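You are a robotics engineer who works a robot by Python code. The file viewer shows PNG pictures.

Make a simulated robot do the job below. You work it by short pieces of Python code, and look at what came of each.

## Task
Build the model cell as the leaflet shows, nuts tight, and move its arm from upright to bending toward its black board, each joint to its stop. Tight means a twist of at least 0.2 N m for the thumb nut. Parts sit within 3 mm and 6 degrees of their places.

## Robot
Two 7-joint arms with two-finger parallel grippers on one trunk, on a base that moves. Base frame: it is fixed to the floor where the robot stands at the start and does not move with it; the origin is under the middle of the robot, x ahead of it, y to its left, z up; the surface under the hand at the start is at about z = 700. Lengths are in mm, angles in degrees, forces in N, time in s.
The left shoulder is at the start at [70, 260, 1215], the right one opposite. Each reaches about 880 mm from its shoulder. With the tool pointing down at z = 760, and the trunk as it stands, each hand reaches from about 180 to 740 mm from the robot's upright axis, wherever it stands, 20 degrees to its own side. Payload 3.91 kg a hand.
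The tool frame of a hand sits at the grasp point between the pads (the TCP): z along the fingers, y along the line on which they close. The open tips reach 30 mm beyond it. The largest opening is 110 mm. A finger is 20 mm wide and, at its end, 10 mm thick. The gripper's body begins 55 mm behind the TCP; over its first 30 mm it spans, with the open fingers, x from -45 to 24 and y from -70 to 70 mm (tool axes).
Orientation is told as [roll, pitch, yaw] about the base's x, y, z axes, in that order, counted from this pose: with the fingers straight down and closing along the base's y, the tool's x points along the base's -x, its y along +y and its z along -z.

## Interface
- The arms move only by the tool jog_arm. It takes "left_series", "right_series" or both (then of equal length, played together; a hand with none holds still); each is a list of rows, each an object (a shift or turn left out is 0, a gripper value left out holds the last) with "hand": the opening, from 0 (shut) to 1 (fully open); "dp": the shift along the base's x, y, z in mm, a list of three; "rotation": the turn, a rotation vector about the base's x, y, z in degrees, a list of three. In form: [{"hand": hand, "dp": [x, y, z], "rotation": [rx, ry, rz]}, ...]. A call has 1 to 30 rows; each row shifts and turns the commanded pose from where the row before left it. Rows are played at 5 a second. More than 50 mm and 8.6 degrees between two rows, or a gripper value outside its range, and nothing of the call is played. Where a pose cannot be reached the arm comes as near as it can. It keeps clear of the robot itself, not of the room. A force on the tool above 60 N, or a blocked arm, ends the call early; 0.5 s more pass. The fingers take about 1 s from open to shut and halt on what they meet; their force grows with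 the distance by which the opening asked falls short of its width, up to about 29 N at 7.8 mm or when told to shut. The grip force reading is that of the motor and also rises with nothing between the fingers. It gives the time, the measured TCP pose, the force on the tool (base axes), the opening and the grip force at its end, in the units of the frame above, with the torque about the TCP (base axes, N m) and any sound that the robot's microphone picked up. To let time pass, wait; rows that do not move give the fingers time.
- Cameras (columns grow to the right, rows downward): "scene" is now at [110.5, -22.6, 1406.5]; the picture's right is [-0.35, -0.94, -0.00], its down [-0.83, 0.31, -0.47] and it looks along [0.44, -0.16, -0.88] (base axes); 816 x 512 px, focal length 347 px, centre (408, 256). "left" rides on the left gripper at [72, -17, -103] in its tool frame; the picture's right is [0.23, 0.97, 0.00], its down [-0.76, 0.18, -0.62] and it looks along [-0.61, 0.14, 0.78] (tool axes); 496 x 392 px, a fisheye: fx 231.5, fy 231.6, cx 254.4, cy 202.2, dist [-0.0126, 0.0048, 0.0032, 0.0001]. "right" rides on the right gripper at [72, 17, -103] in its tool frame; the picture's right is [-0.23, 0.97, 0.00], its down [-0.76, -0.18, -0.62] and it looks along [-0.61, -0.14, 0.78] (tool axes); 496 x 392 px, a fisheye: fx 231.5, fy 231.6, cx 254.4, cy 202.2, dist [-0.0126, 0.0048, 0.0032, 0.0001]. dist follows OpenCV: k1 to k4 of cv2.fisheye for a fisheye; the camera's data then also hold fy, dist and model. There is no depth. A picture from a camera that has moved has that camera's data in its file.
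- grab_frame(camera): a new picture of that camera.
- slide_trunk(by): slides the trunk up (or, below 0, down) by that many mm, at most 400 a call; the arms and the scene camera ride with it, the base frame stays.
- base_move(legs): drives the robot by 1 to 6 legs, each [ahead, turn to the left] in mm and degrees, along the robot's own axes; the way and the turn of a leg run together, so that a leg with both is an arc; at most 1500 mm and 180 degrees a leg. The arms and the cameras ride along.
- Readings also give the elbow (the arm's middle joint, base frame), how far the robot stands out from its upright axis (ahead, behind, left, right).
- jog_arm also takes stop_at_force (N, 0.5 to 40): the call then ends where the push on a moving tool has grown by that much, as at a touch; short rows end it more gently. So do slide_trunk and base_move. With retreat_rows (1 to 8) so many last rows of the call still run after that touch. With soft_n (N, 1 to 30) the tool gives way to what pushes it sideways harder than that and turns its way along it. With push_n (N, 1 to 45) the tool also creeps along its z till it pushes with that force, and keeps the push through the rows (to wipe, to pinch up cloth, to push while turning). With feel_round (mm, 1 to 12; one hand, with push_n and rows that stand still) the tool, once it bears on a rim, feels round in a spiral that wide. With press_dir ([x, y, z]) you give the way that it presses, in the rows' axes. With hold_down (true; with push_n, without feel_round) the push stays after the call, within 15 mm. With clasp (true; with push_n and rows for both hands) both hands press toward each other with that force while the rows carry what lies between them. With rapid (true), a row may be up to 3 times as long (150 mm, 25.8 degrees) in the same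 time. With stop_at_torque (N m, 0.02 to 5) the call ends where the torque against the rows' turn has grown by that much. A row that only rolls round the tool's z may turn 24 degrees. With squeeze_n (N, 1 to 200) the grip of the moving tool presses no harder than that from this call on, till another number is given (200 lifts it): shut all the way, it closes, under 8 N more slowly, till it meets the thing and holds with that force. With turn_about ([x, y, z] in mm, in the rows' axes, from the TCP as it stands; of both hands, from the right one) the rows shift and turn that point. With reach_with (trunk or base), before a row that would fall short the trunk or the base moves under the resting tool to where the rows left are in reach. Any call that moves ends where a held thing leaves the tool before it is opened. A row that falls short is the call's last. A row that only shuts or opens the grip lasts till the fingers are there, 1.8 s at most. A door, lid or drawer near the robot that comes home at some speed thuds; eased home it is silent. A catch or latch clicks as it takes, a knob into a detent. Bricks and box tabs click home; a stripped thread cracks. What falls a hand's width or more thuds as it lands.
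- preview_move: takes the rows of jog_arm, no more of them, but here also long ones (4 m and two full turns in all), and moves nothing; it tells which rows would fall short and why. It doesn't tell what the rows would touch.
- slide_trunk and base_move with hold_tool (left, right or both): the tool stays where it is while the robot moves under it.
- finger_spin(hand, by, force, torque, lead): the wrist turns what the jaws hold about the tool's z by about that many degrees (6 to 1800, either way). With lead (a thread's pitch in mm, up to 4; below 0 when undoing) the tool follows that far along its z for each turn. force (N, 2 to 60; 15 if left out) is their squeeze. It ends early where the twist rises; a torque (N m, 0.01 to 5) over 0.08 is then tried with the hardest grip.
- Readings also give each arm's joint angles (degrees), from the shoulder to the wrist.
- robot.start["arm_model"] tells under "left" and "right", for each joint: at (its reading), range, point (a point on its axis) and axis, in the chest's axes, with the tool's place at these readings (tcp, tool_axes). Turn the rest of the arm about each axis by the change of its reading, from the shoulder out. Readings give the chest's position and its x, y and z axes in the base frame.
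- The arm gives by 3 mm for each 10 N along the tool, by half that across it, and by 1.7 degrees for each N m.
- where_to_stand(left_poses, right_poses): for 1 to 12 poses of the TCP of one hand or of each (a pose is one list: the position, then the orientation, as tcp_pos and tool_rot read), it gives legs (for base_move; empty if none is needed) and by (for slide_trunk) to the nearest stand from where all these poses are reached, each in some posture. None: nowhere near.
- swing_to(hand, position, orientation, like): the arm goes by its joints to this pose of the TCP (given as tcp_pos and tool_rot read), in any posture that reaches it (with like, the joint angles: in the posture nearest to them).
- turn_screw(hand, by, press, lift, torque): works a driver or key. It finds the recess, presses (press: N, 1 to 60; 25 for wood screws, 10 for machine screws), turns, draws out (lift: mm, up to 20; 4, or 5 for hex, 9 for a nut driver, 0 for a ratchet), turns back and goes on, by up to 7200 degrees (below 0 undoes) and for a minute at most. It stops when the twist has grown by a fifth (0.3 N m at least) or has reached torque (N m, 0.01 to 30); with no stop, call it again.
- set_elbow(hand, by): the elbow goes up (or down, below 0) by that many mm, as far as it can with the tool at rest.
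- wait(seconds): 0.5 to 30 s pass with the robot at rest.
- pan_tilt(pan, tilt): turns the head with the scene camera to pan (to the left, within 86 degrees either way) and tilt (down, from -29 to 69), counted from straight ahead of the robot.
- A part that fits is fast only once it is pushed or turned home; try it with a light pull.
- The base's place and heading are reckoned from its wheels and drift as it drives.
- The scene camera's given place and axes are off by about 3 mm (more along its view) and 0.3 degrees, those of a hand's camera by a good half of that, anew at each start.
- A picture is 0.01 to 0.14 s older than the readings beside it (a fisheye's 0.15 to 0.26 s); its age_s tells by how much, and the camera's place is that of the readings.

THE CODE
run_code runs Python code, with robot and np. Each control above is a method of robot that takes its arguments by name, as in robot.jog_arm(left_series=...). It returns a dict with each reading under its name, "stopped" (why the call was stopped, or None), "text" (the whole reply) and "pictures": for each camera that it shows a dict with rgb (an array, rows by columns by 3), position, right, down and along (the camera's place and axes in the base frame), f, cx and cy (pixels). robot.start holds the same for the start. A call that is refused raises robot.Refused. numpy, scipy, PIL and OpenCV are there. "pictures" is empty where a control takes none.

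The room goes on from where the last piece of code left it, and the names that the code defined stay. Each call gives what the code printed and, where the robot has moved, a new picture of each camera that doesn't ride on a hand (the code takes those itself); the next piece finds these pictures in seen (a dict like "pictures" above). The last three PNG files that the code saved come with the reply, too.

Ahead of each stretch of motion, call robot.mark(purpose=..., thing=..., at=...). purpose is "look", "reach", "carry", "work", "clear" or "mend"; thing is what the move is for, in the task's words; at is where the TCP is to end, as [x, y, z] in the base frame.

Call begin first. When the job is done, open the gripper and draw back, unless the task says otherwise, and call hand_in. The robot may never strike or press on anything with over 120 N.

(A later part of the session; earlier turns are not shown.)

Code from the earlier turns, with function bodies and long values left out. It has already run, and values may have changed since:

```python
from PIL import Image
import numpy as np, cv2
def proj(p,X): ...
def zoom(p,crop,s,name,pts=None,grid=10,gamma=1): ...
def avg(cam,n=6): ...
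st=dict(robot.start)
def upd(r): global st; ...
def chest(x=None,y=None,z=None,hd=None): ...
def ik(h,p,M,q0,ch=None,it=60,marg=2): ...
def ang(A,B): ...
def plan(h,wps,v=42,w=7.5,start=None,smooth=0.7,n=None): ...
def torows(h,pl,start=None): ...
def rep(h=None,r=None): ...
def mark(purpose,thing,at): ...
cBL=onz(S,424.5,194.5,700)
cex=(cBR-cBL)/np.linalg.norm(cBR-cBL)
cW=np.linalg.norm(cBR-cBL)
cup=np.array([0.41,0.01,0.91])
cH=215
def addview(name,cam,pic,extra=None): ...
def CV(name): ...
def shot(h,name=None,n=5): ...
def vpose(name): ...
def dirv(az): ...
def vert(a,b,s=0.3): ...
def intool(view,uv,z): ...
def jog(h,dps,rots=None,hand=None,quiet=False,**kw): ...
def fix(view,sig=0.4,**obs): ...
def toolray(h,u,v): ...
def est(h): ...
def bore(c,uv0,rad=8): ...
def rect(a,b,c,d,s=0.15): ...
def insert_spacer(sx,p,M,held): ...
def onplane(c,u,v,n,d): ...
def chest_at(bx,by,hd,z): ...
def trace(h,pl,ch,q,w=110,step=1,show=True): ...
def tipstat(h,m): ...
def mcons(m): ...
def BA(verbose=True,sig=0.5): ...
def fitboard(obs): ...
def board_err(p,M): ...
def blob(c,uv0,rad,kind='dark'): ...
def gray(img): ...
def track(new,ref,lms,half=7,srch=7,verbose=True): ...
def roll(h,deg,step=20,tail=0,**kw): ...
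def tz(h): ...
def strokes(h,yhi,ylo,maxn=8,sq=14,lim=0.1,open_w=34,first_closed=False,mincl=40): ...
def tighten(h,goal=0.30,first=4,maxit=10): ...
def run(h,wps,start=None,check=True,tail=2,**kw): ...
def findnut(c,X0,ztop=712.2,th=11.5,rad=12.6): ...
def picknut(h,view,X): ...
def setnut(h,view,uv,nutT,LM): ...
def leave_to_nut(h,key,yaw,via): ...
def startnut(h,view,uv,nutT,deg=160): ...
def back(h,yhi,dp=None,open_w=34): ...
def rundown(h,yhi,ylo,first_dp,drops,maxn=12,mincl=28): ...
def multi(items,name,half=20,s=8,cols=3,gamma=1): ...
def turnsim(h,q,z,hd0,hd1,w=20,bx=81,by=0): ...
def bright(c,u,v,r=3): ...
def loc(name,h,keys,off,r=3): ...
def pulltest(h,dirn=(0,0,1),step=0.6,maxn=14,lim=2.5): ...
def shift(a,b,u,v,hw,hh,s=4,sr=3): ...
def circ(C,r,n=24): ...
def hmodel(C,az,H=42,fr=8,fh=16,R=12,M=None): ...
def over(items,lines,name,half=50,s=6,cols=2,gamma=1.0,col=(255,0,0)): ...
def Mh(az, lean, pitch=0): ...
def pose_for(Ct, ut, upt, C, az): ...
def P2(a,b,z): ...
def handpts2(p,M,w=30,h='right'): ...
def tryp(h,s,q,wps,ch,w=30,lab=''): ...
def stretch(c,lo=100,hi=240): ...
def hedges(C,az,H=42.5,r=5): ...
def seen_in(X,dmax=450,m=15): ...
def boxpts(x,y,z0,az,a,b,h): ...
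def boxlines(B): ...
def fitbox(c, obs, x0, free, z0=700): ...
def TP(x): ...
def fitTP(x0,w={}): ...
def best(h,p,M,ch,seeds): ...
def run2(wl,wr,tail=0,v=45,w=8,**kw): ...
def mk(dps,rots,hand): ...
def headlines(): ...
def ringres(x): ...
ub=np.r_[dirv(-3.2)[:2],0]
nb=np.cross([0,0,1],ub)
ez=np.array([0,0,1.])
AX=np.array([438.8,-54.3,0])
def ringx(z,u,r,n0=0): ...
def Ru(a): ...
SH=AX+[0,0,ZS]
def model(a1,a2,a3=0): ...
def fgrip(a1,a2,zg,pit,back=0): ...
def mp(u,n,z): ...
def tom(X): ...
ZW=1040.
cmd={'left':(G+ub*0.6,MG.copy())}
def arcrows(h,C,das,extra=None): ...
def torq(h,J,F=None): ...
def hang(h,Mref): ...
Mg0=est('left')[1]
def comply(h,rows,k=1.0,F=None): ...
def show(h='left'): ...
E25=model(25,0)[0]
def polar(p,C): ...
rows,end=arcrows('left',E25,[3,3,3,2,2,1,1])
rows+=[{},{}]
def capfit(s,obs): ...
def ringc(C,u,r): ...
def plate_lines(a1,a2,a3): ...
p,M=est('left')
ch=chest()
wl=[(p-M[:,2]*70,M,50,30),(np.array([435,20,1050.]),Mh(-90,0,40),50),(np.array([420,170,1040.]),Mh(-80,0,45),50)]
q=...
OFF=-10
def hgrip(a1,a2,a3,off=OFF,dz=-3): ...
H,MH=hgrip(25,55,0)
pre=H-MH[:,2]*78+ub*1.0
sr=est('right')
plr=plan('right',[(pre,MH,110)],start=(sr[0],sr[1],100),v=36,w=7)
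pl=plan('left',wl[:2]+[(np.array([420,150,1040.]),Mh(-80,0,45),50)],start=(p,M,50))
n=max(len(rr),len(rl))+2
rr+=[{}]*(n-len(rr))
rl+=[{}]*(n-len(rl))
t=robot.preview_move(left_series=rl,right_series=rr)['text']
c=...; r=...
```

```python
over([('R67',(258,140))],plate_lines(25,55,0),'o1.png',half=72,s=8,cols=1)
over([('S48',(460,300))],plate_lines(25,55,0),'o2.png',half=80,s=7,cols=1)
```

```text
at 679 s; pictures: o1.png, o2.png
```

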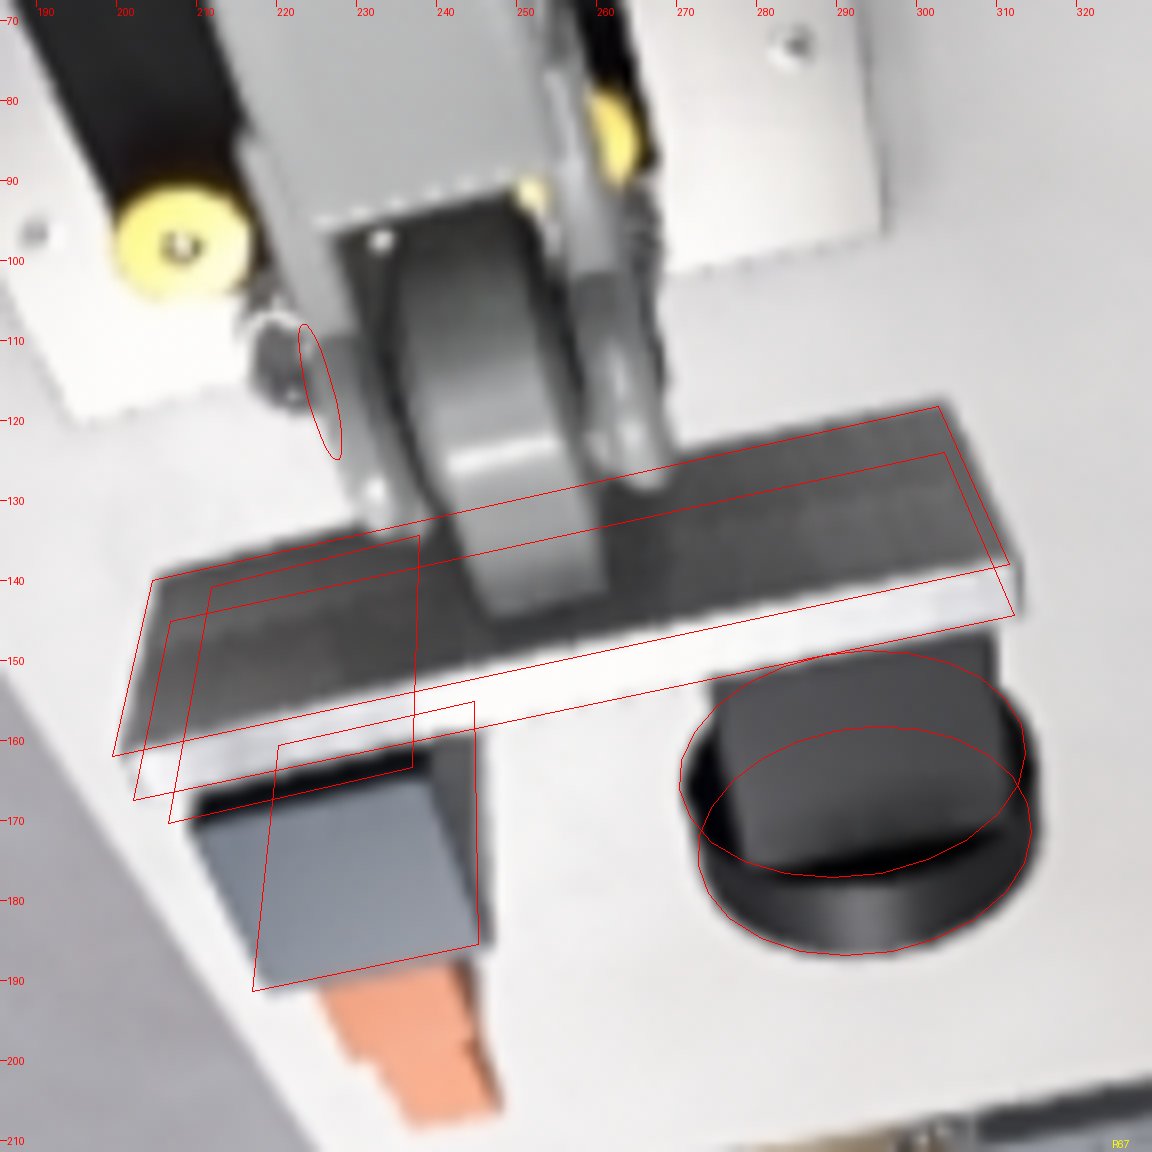

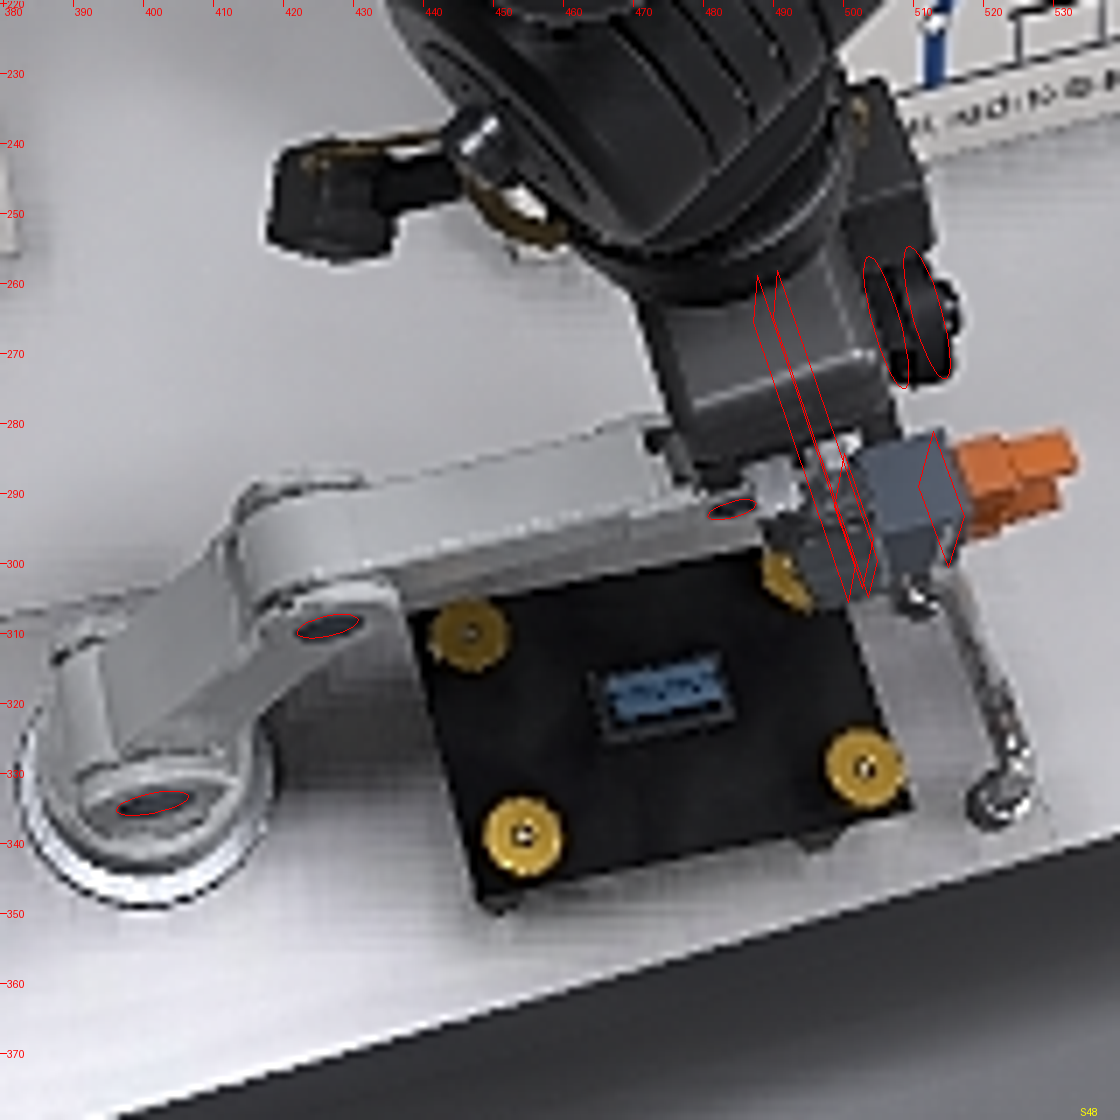

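```python
H,MH=hgrip(25,55,0,dz=-4);H=H+ub*0.9
mark('reach','model arm: wrist',H)
r=run('right',[(H,MH,104)],v=26,tail=2)
c=shot('right','R68')
over([('R68',(262,175))],plate_lines(25,55,0),'o1.png',half=130,s=4,cols=1)
p,M=vpose('R68');print(p-H,ang(M,MH))
```

```text
sim 5 rows; arm clr 39 hand clr 19 err 0.0 [  84.   14. -135.  120.  -71.  -20.  -69.] [ 525. -323. 1324.]
right t 680.4 tcp [430.3, -251.9, 932.5] rot [-0.2, -20.1, -93.2] F [0.7, 0.2, -0.1] T [-0.02, -0.01, 0.02] w 104.5 0.1 
   q [84.0, 14.2, -134.5, 119.3, -71.3, -20.2, -69.6] elb [527.9, -324.5, 1322.2] clr 39 chest [81.9, 0.1, 1384.1]
   left_mean force : [0.39, -0.11, 0.01]
   right_mean force : [0.2, 0.24, -0.34]
   right joints allow a turn about the tool's z of : [240.0, -100.0]
[ 1.37 -0.39  0.02] 0.3467054922203872
at 680 s; pictures: scene, o1.png
```

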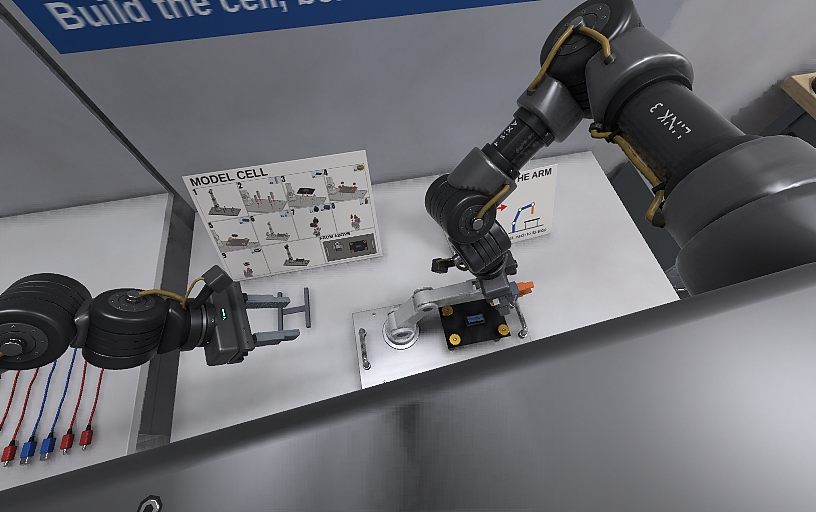

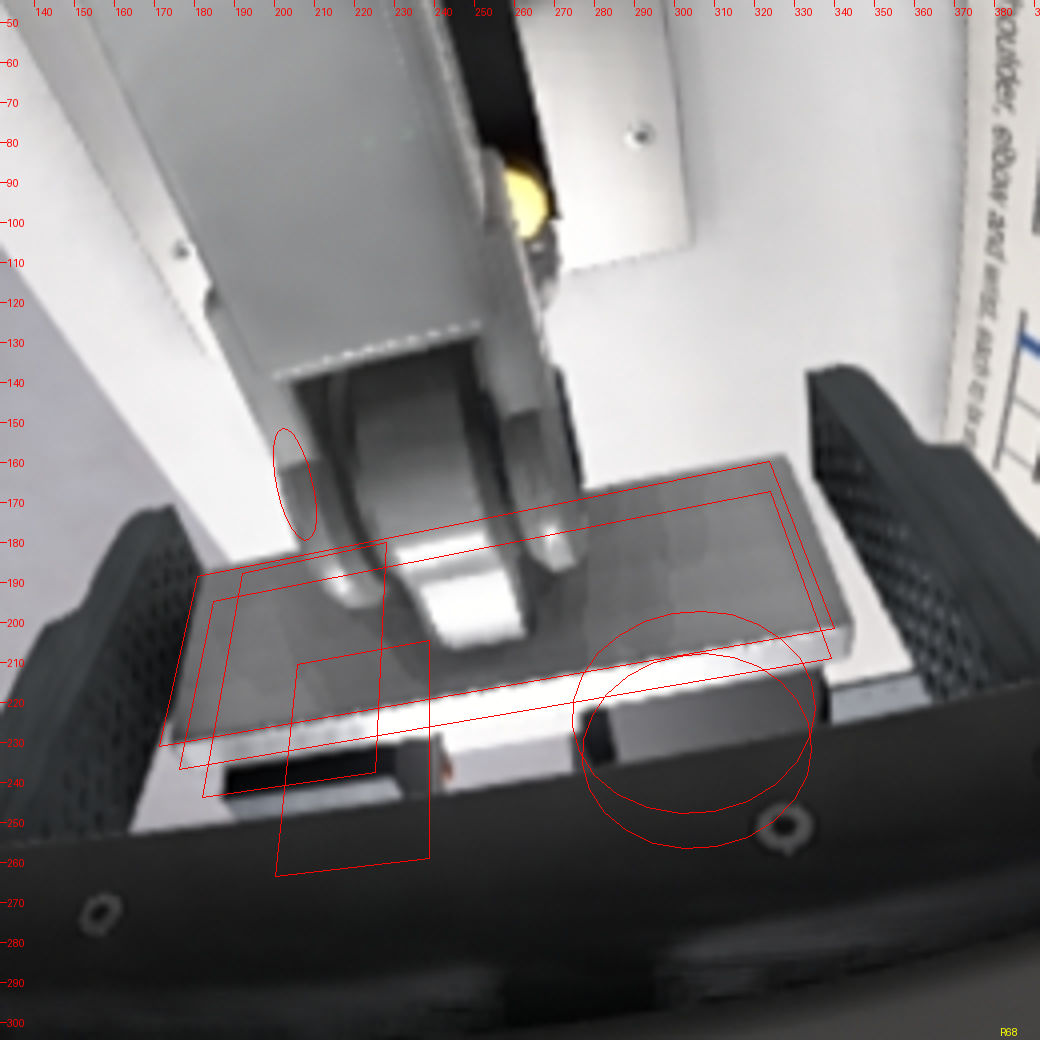

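```python
r=jog('right',[[0,0,0]]*3,hand=[75,75,75])
c=shot('right','R69');zoom(c,(130,50,390,300),4,'r.png',grid=20)
```

```text
right t 681.3 tcp [428.9, -251.7, 932.2] rot [-0.2, -20.1, -93.2] F [-1.9, 0.2, -0.5] T [0.06, 0.05, 0.0] w 91.6 28.8 
   q [83.9, 14.2, -134.4, 119.3, -71.2, -20.2, -69.6] elb [527.9, -324.5, 1322.2] clr 39 chest [81.5, -0.3, 1384.0]
   left_mean force : [0.02, 0.11, -0.03]
   right_mean force : [-1.25, -0.24, -0.11]
   right joints allow a turn about the tool's z of : [240.0, -100.0]
at 681 s; pictures: scene, r.png
```

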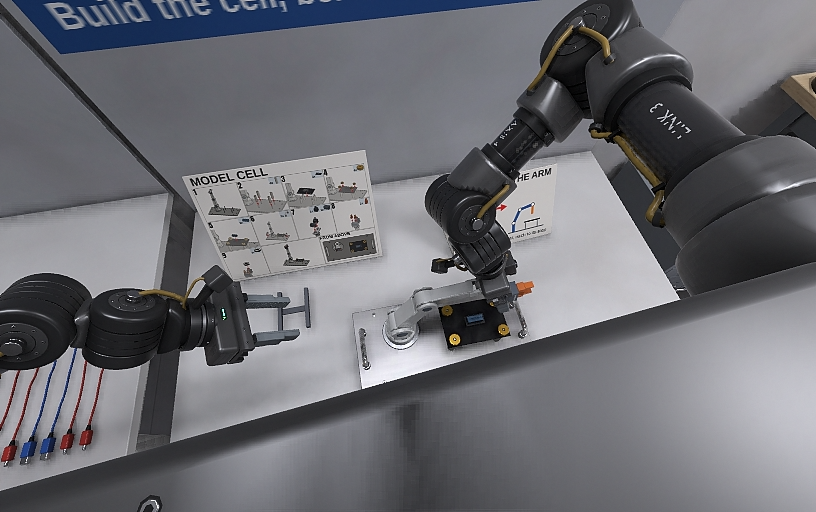

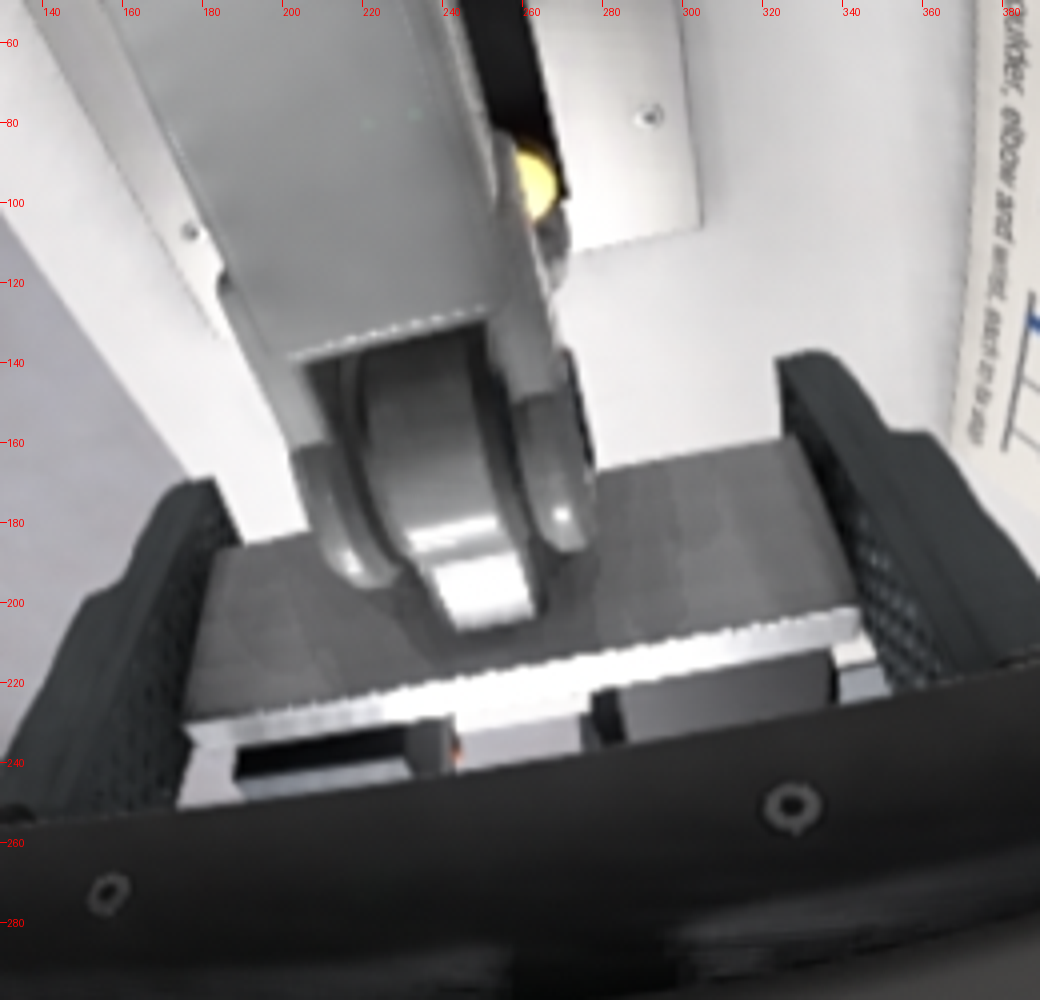

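```python
W80=model(25,55)[1]
cmd['right']=(H.copy(),MH.copy());Mw0=est('right')[1]
bias=np.array([0,0,-1.2])-ub*0.2
def arc2(h,C,das,b0,b1):
    p,M=cmd[h];rows=[];pp=p-b0;n=len(das);last=p
    for i,da in enumerate(das):
        R=Ru(da);pp=C+R@(pp-C);q=pp+b0+(b1-b0)*min(1,(i+1)/min(3,n))
        rows.append({'dp':[float(x) for x in q-last],'rotation':[float(x) for x in ub*da]});last=q;M=R@M
    return rows,(last,M)
rows,end=arc2('right',W80,[3,5,6,6,6,6,6,6,6],np.zeros(3),bias)
full,_=arc2('right',W80,[6]*18,np.zeros(3),bias);print(robot.preview_move(right_series=full)['text'])
mark('work','model arm: wrist',hgrip(25,55,100,dz=-4)[0])
r=upd(robot.jog_arm(right_series=rows,stop_at_force=20));rep('right',r)
print('hand',hang('right',Mw0),'cmd',polar(end[0],W80),'pos',polar(est('right')[0],W80),'torques',torq('right',[SH,E25,W80]))
c=shot('right','R70');zoom(c,(130,50,390,300),4,'r.png',grid=20)
```

```text
every row is in reach
right t 683.7 tcp [429.3, -246.0, 913.1] rot [0.1, 29.7, -92.7] F [1.9, -0.7, 1.9] T [-0.05, 0.82, 0.56] w 92.0 28.4 
   q [65.9, 57.6, -116.5, 116.9, -26.4, -12.1, -134.4] elb [359.7, -562.3, 1280.8] clr 177 chest [81.7, -0.0, 1384.5]
   right joints allow a turn about the tool's z of : [310.0, -40.0]
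hand 49.83374045481014 cmd (132.1, 25.2, 0.7) pos (128.5, 24.3, -0.1) torques [0.39, 0.35, 0.14]
at 684 s; pictures: scene, r.png
```

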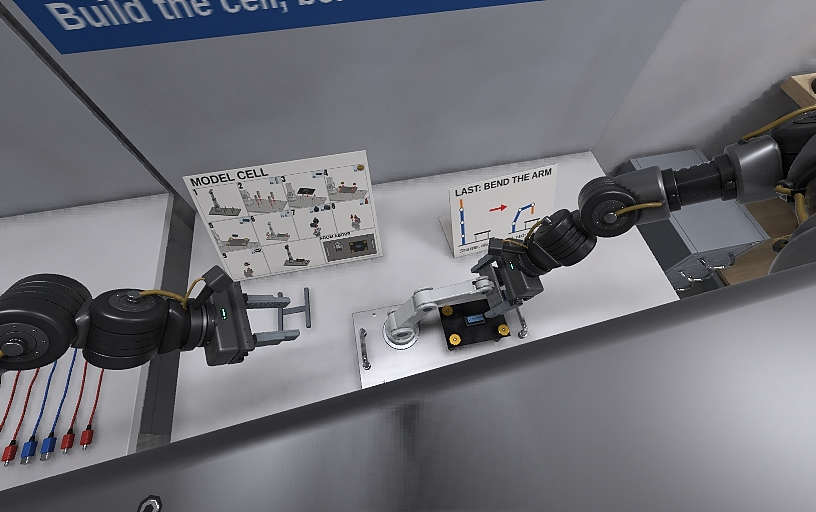

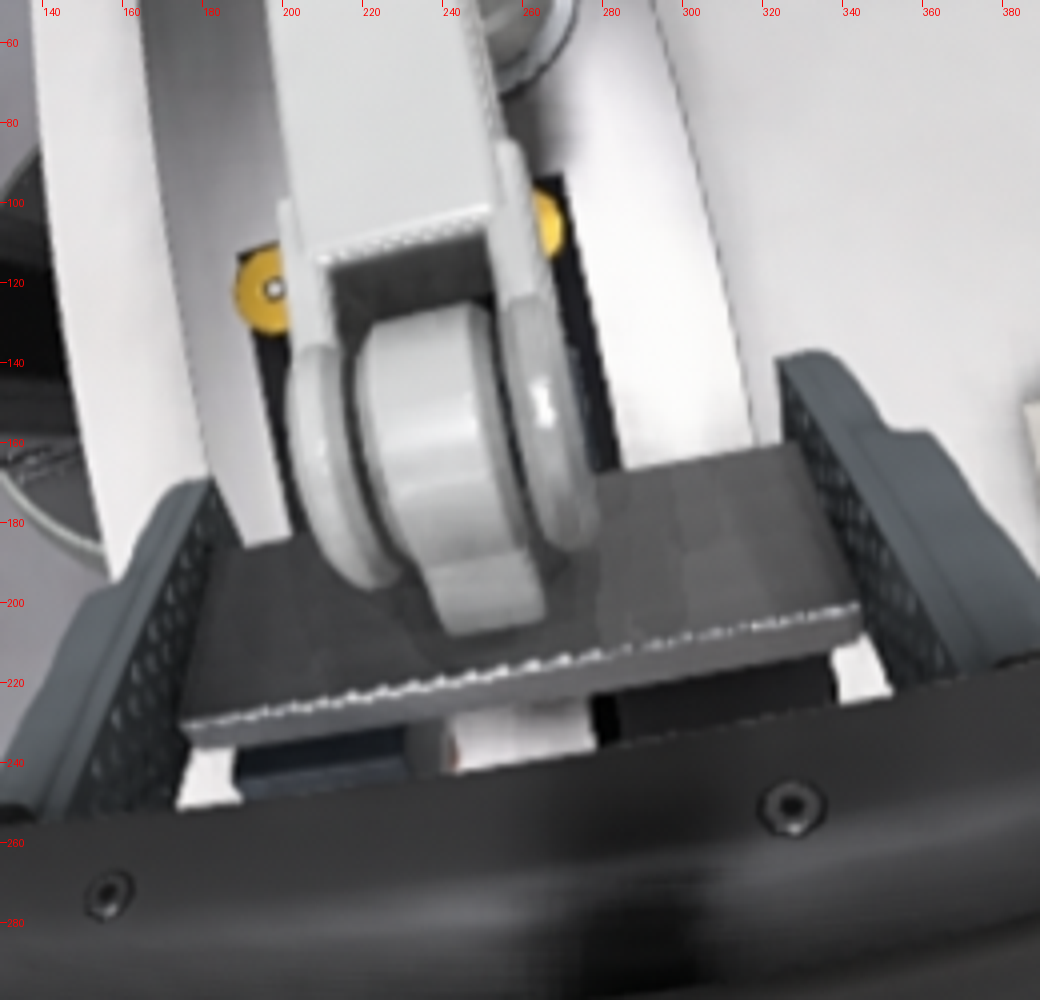

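```python
cmd['right']=end
b1=bias+np.array([0,0,-0.4])
rows,end=arc2('right',W80,[6,6,6,6,6,6,6],bias,b1);bias=b1
d,w=comply('right',rows,0.8);print(d,w)
r=upd(robot.jog_arm(right_series=rows,stop_at_force=20));rep('right',r)
print('hand',hang('right',Mw0),'cmd',polar(end[0],W80),'pos',polar(est('right')[0],W80),'torques',torq('right',[SH,E25,W80]))
c=shot('right','R71');zoom(c,(130,30,390,300),4,'r.png',grid=20)
```

```text
[ 0.23 -0.01  0.  ] [0.05 0.98 0.67]
right t 685.5 tcp [429.8, -232.2, 904.0] rot [-1.2, 71.3, -94.0] F [-0.9, -1.8, 2.8] T [-0.08, 0.32, 0.54] w 92.0 28.7 
   q [45.4, 57.4, -110.8, 93.3, 6.2, 37.5, -145.1] elb [317.2, -559.2, 1218.8] clr 212 chest [82.1, -0.4, 1385.2]
   right joints allow a turn about the tool's z of : [340.0, -30.0]
hand 91.43429931331417 cmd (172.5, 26.0, 0.7) pos (167.7, 25.1, 0.6) torques [0.38, 0.45, 0.16]
at 686 s; pictures: scene, r.png
```

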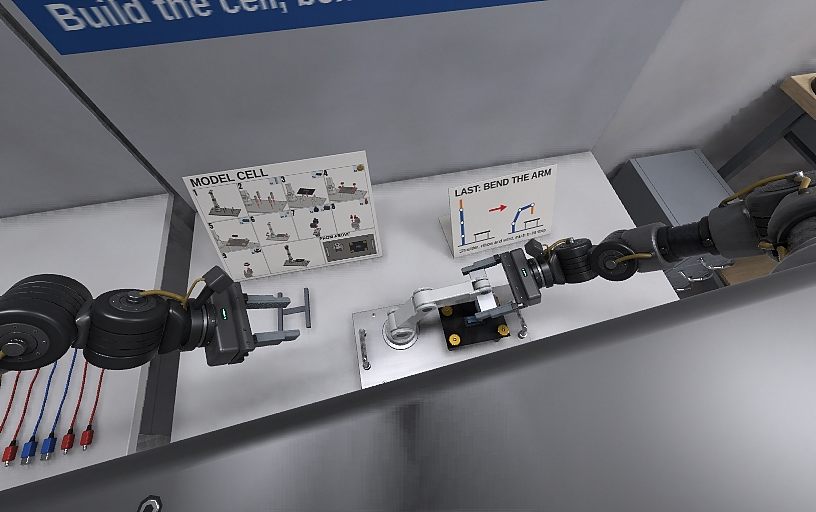

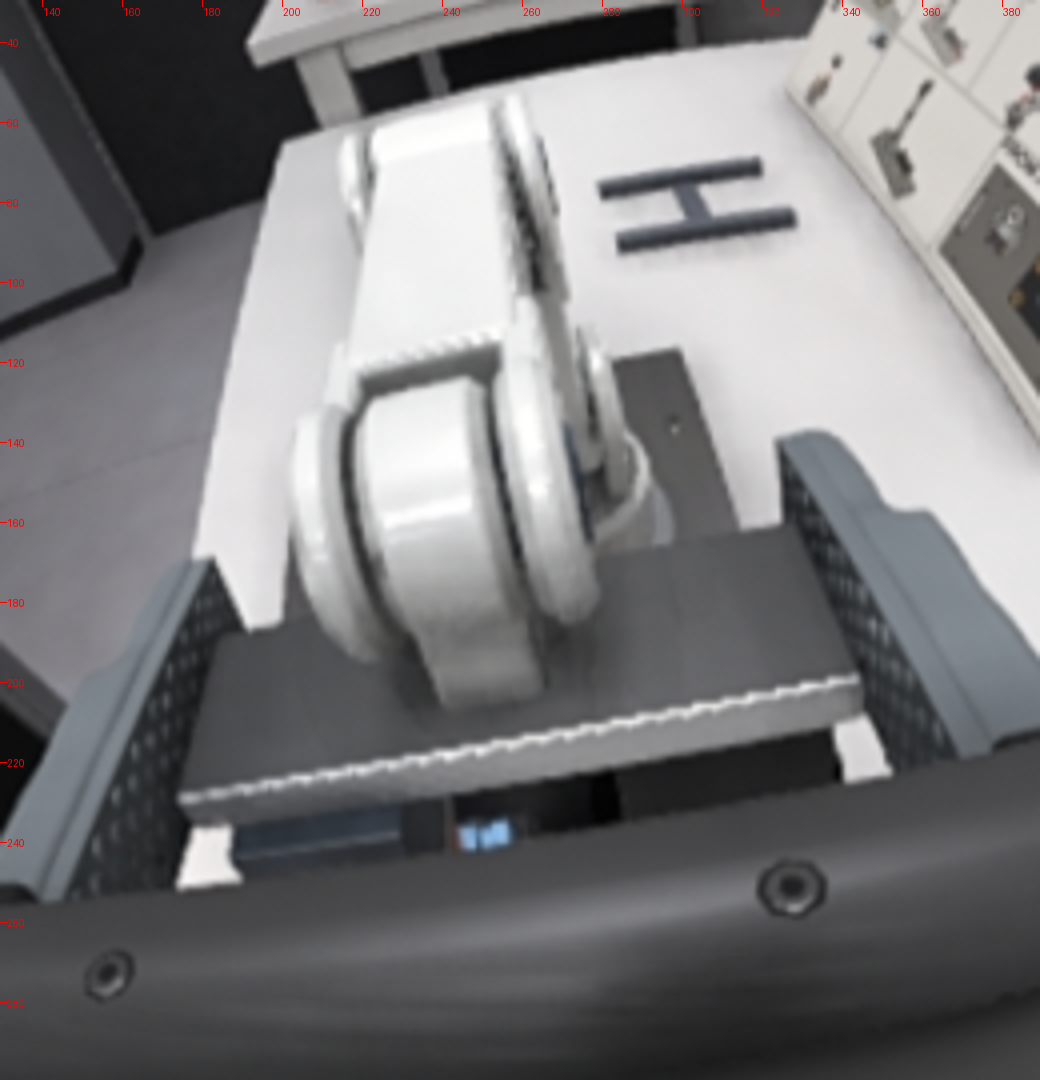

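```python
cmd['right']=end
rows,end=arc2('right',W80,[3,3,2,2,1],bias,bias);rows+=[{},{}]
d,w=comply('right',rows,0.5)
r=upd(robot.jog_arm(right_series=rows,stop_at_force=20));rep('right',r)
print('hand',hang('right',Mw0),'cmd',polar(end[0],W80),'pos',polar(est('right')[0],W80),'torques',torq('right',[SH,E25,W80]))
c=shot('right','R72');zoom(c,(130,30,390,300),4,'r.png',grid=20)
```

```text
right t 687.1 tcp [429.5, -227.7, 904.0] rot [-3.5, 82.4, -96.3] F [-1.0, -1.8, 2.9] T [-0.12, 0.05, -0.66] w 92.0 29.4 
   q [37.7, 54.0, -105.5, 84.9, 14.1, 50.7, -141.8] elb [306.4, -546.9, 1185.3] clr 213 chest [81.8, -0.4, 1385.1]
   left_mean force : [0.13, -0.16, 0.03]
   right_mean force : [-1.78, -2.15, 3.28]
   right joints allow a turn about the tool's z of : [360.0, -50.0]
hand 102.54342179010415 cmd (-177.2, 26.0, 0.7) pos (177.9, 24.1, -0.5) torques [0.41, 0.47, 0.17]
at 687 s; pictures: scene, r.png
```

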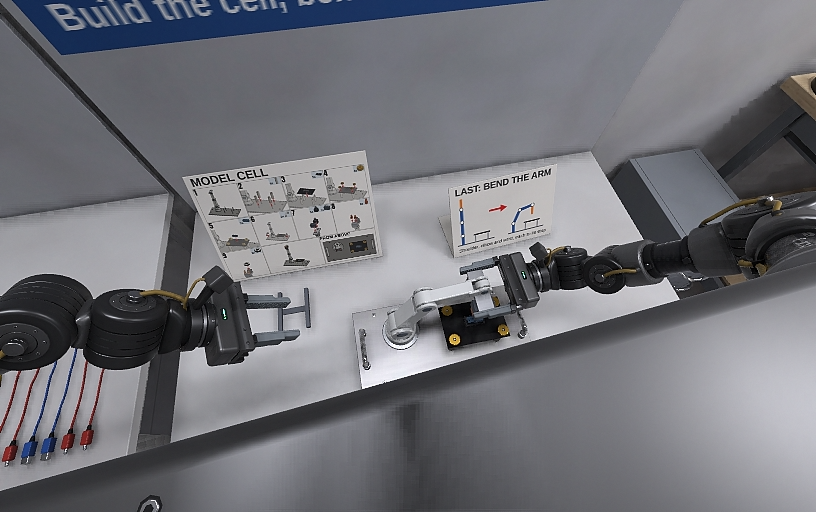

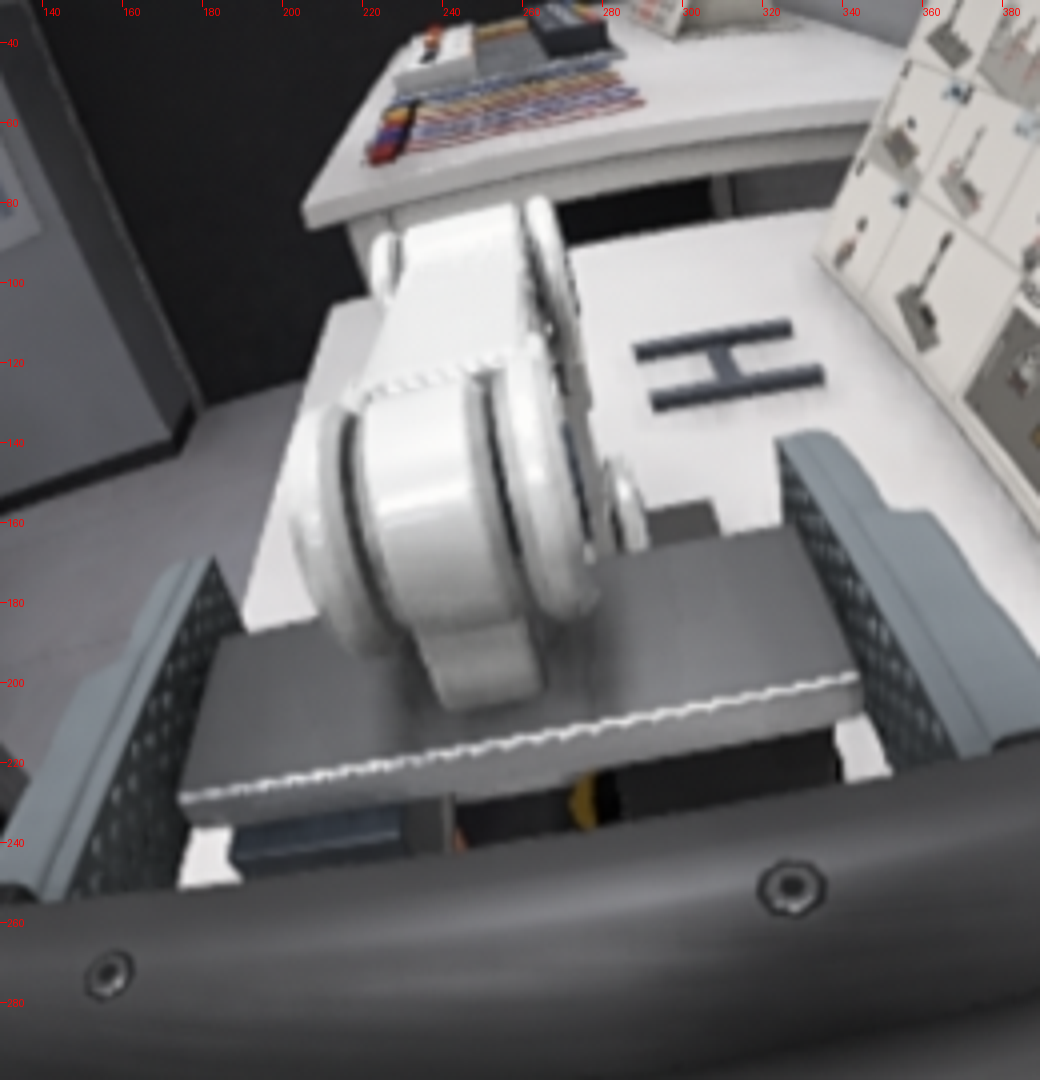

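```python
c=CV('R67');zoom(c,(360,105,410,165),16,'o1.png',grid=5)
cn=np.cross(cex,cup);print(cBL,cex,cup)
# rectified card
W_,H_=int(cW*3),int(cH*3)
uu,vv=np.meshgrid(np.arange(W_)/3,cH-np.arange(H_)/3)
X=np.array(cBL)[None,None]+uu[...,None]*np.array(cex)+vv[...,None]*np.array(cup)
uv=proj(c,X.reshape(-1,3)).reshape(H_,W_,2).astype(np.float32)
import cv2
Image.fromarray(cv2.remap(c['rgb'],uv[...,0],uv[...,1],cv2.INTER_CUBIC)).save('o2.png')
s=CV('S43');uv=proj(s,X.reshape(-1,3)).reshape(H_,W_,2).astype(np.float32)
Image.fromarray(cv2.remap(s['rgb'],uv[...,0],uv[...,1],cv2.INTER_CUBIC)).save('o3.png')
```

```text
[ 612.64 -253.15  700.  ] [ 0.02 -1.    0.  ] [0.41 0.01 0.91]
at 687 s; pictures: o1.png, o2.png, o3.png
```

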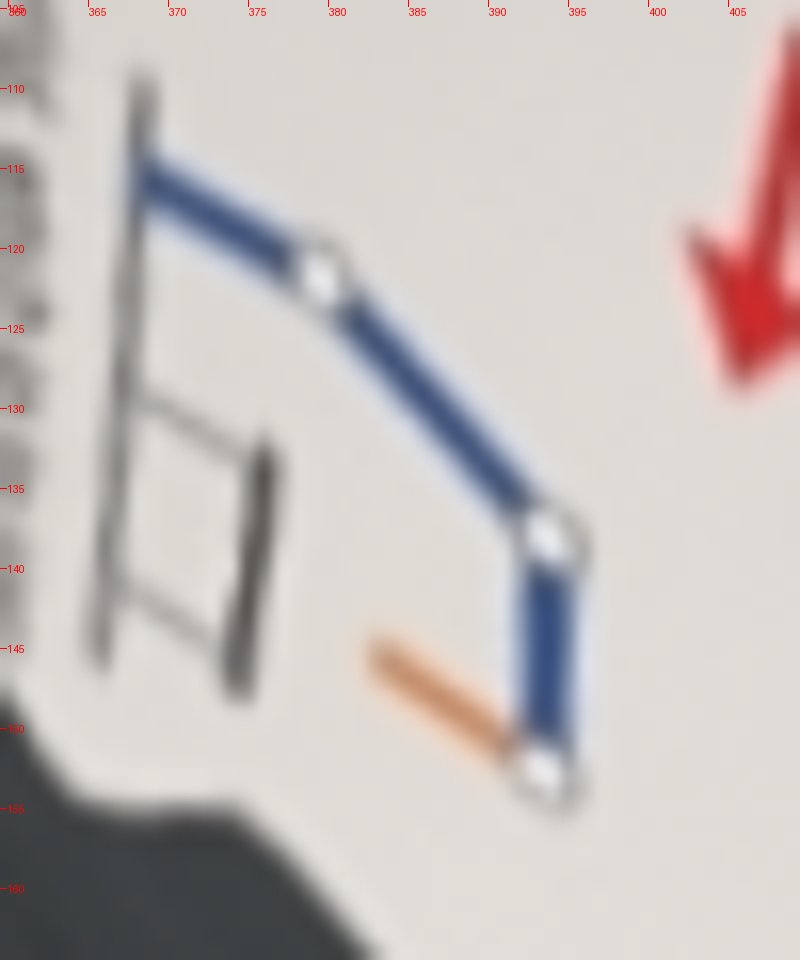

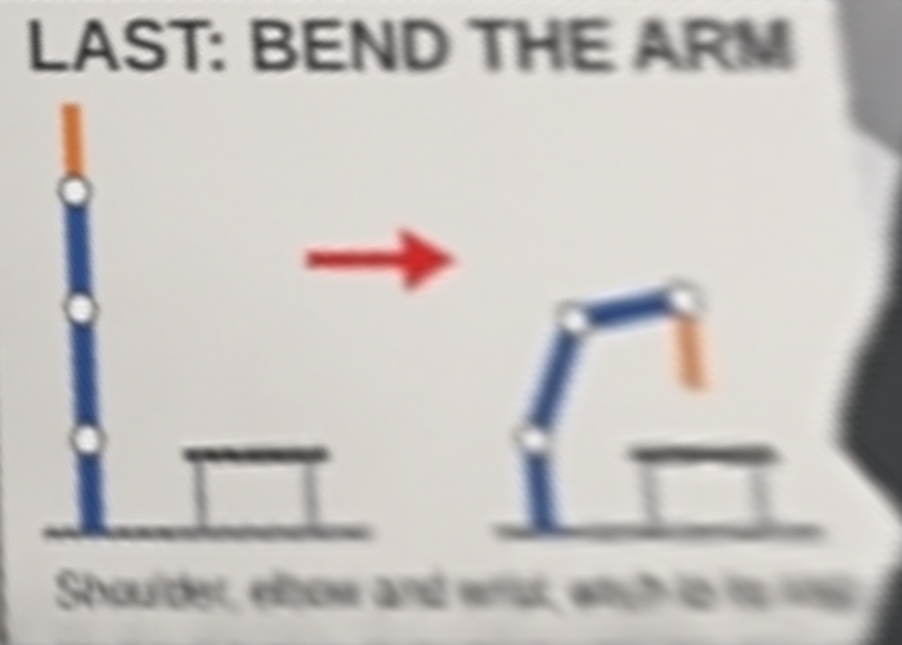

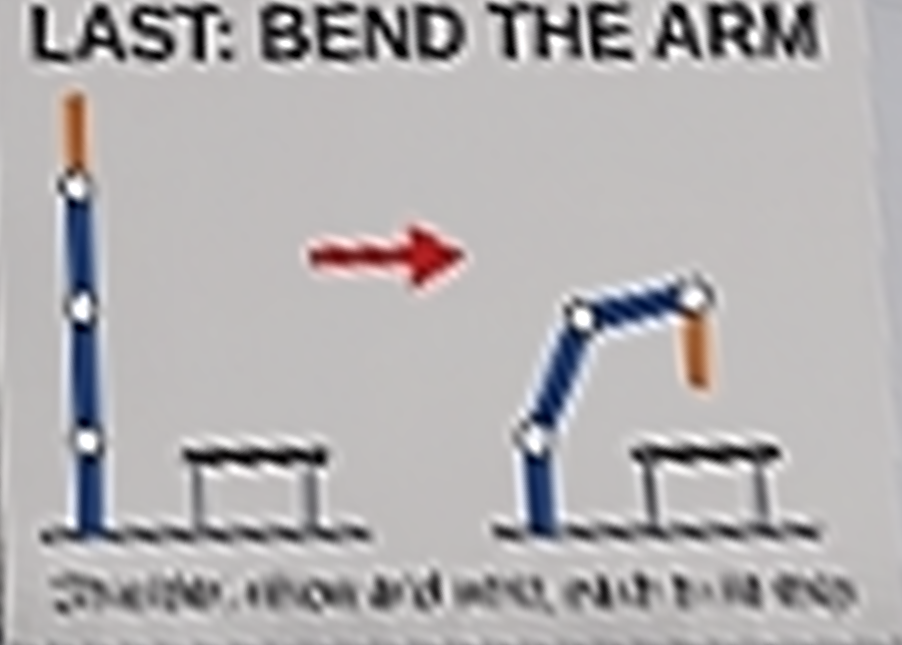

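```python
cmd['right']=end
rows,end=arc2('right',W80,[1.5,1,1],bias,bias);rows+=[{},{}]
d,w=comply('right',rows[:3],0.35)
r=upd(robot.jog_arm(right_series=rows,stop_at_force=20));rep('right',r)
print('hand',hang('right',Mw0),'cmd',polar(end[0],W80),'pos',polar(est('right')[0],W80),'torques',torq('right',[SH,E25,W80]))
c=shot('right','R73');zoom(c,(130,30,390,300),4,'r.png',grid=20)
```

```text
right t 688.3 tcp [429.6, -227.2, 903.9] rot [-8.8, 85.7, -101.7] F [-1.5, -4.8, 5.8] T [-0.32, 0.35, -0.61] w 92.0 28.8 
   q [35.2, 52.7, -103.1, 82.2, 16.3, 54.6, -140.3] elb [300.8, -540.2, 1173.4] clr 212 chest [81.6, -0.8, 1385.1]
   left_mean force : [0.04, 0.24, -0.14]
   right_mean force : [-1.32, -5.26, 5.97]
   right joints allow a turn about the tool's z of : [360.0, -60.0]
hand 105.87852111217425 cmd (-173.9, 26.0, 0.7) pos (179.4, 24.2, -0.1) torques [0.78, 1.04, 0.46]
at 688 s; pictures: scene, r.png
```

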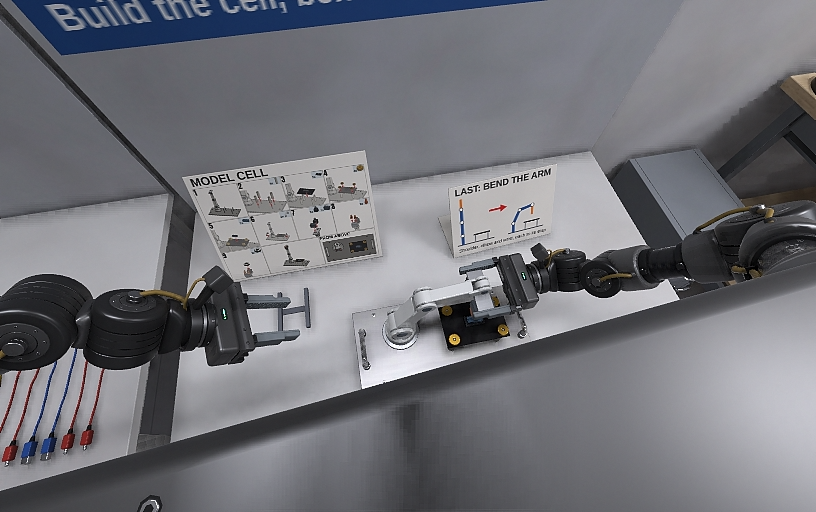

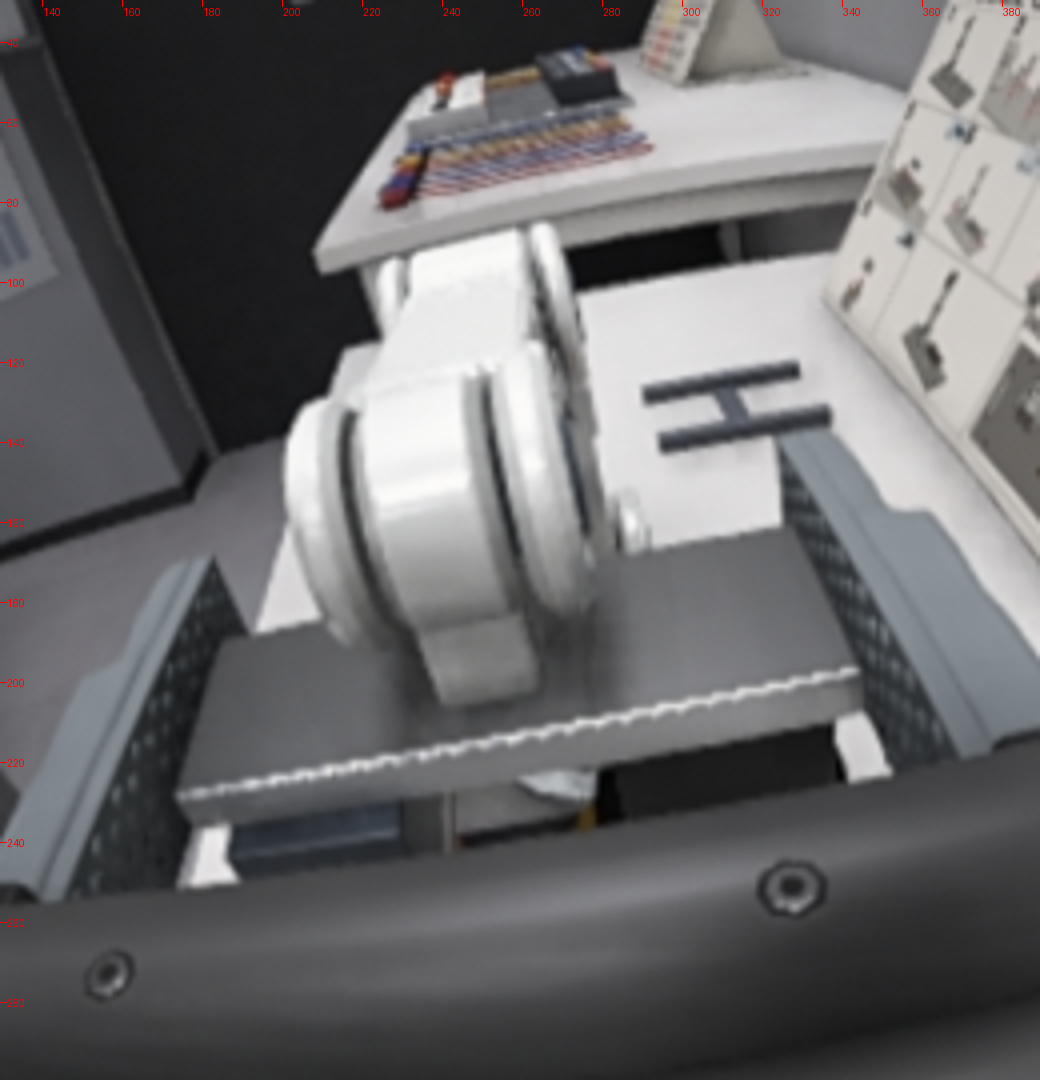

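```python
p,M=est('right')
park=np.array([415,-420,975.])
mark('clear','model arm',park)
r=jog('right',[[0,0,0]]*3,hand=[110,110,110],quiet=True);print(st['right_grip_width'],st['right_force'],st['right_ft_torque'])
p,M=est('right')
r=run('right',[(p-M[:,2]*75,M,None,25),(park,Mh(86.8,0,70),None)],v=40)
c=shot('right','R74');zoom(c,(100,0,400,280),4,'r.png',grid=20)
addview('S49','scene',avg('scene',6))
over([('S49',(450,305))],plate_lines(25,55,100),'o1.png',half=100,s=6,cols=1)
c=shot('left','L60');zoom(c,(100,0,400,280),4,'l.png',grid=20)
```

```text
109.9 [0.3, -0.5, 0.1] [0.01, 0.02, -0.02]
sim 9 rows; arm clr 218 hand clr 129 err 0.0 [  57.   76. -117.   87.   -2.   62. -149.] [ 252. -619. 1310.]
right t 692.8 tcp [415.6, -416.9, 974.2] rot [0.4, 70.8, -92.0] F [-0.7, -0.1, 0.0] T [0.03, 0.01, 0.02] w 109.9 0.1 
   q [56.7, 75.5, -117.2, 86.3, -1.2, 62.6, -149.5] elb [256.2, -618.0, 1307.6] clr 272 chest [82.3, -0.3, 1385.1]
   left_mean force : [-0.1, 0.36, -0.12]
   right_mean force : [-0.02, 0.02, 0.19]
   right joints allow a turn about the tool's z of : [360.0, -40.0]
at 693 s; pictures: scene, r.png, o1.png, l.png
```

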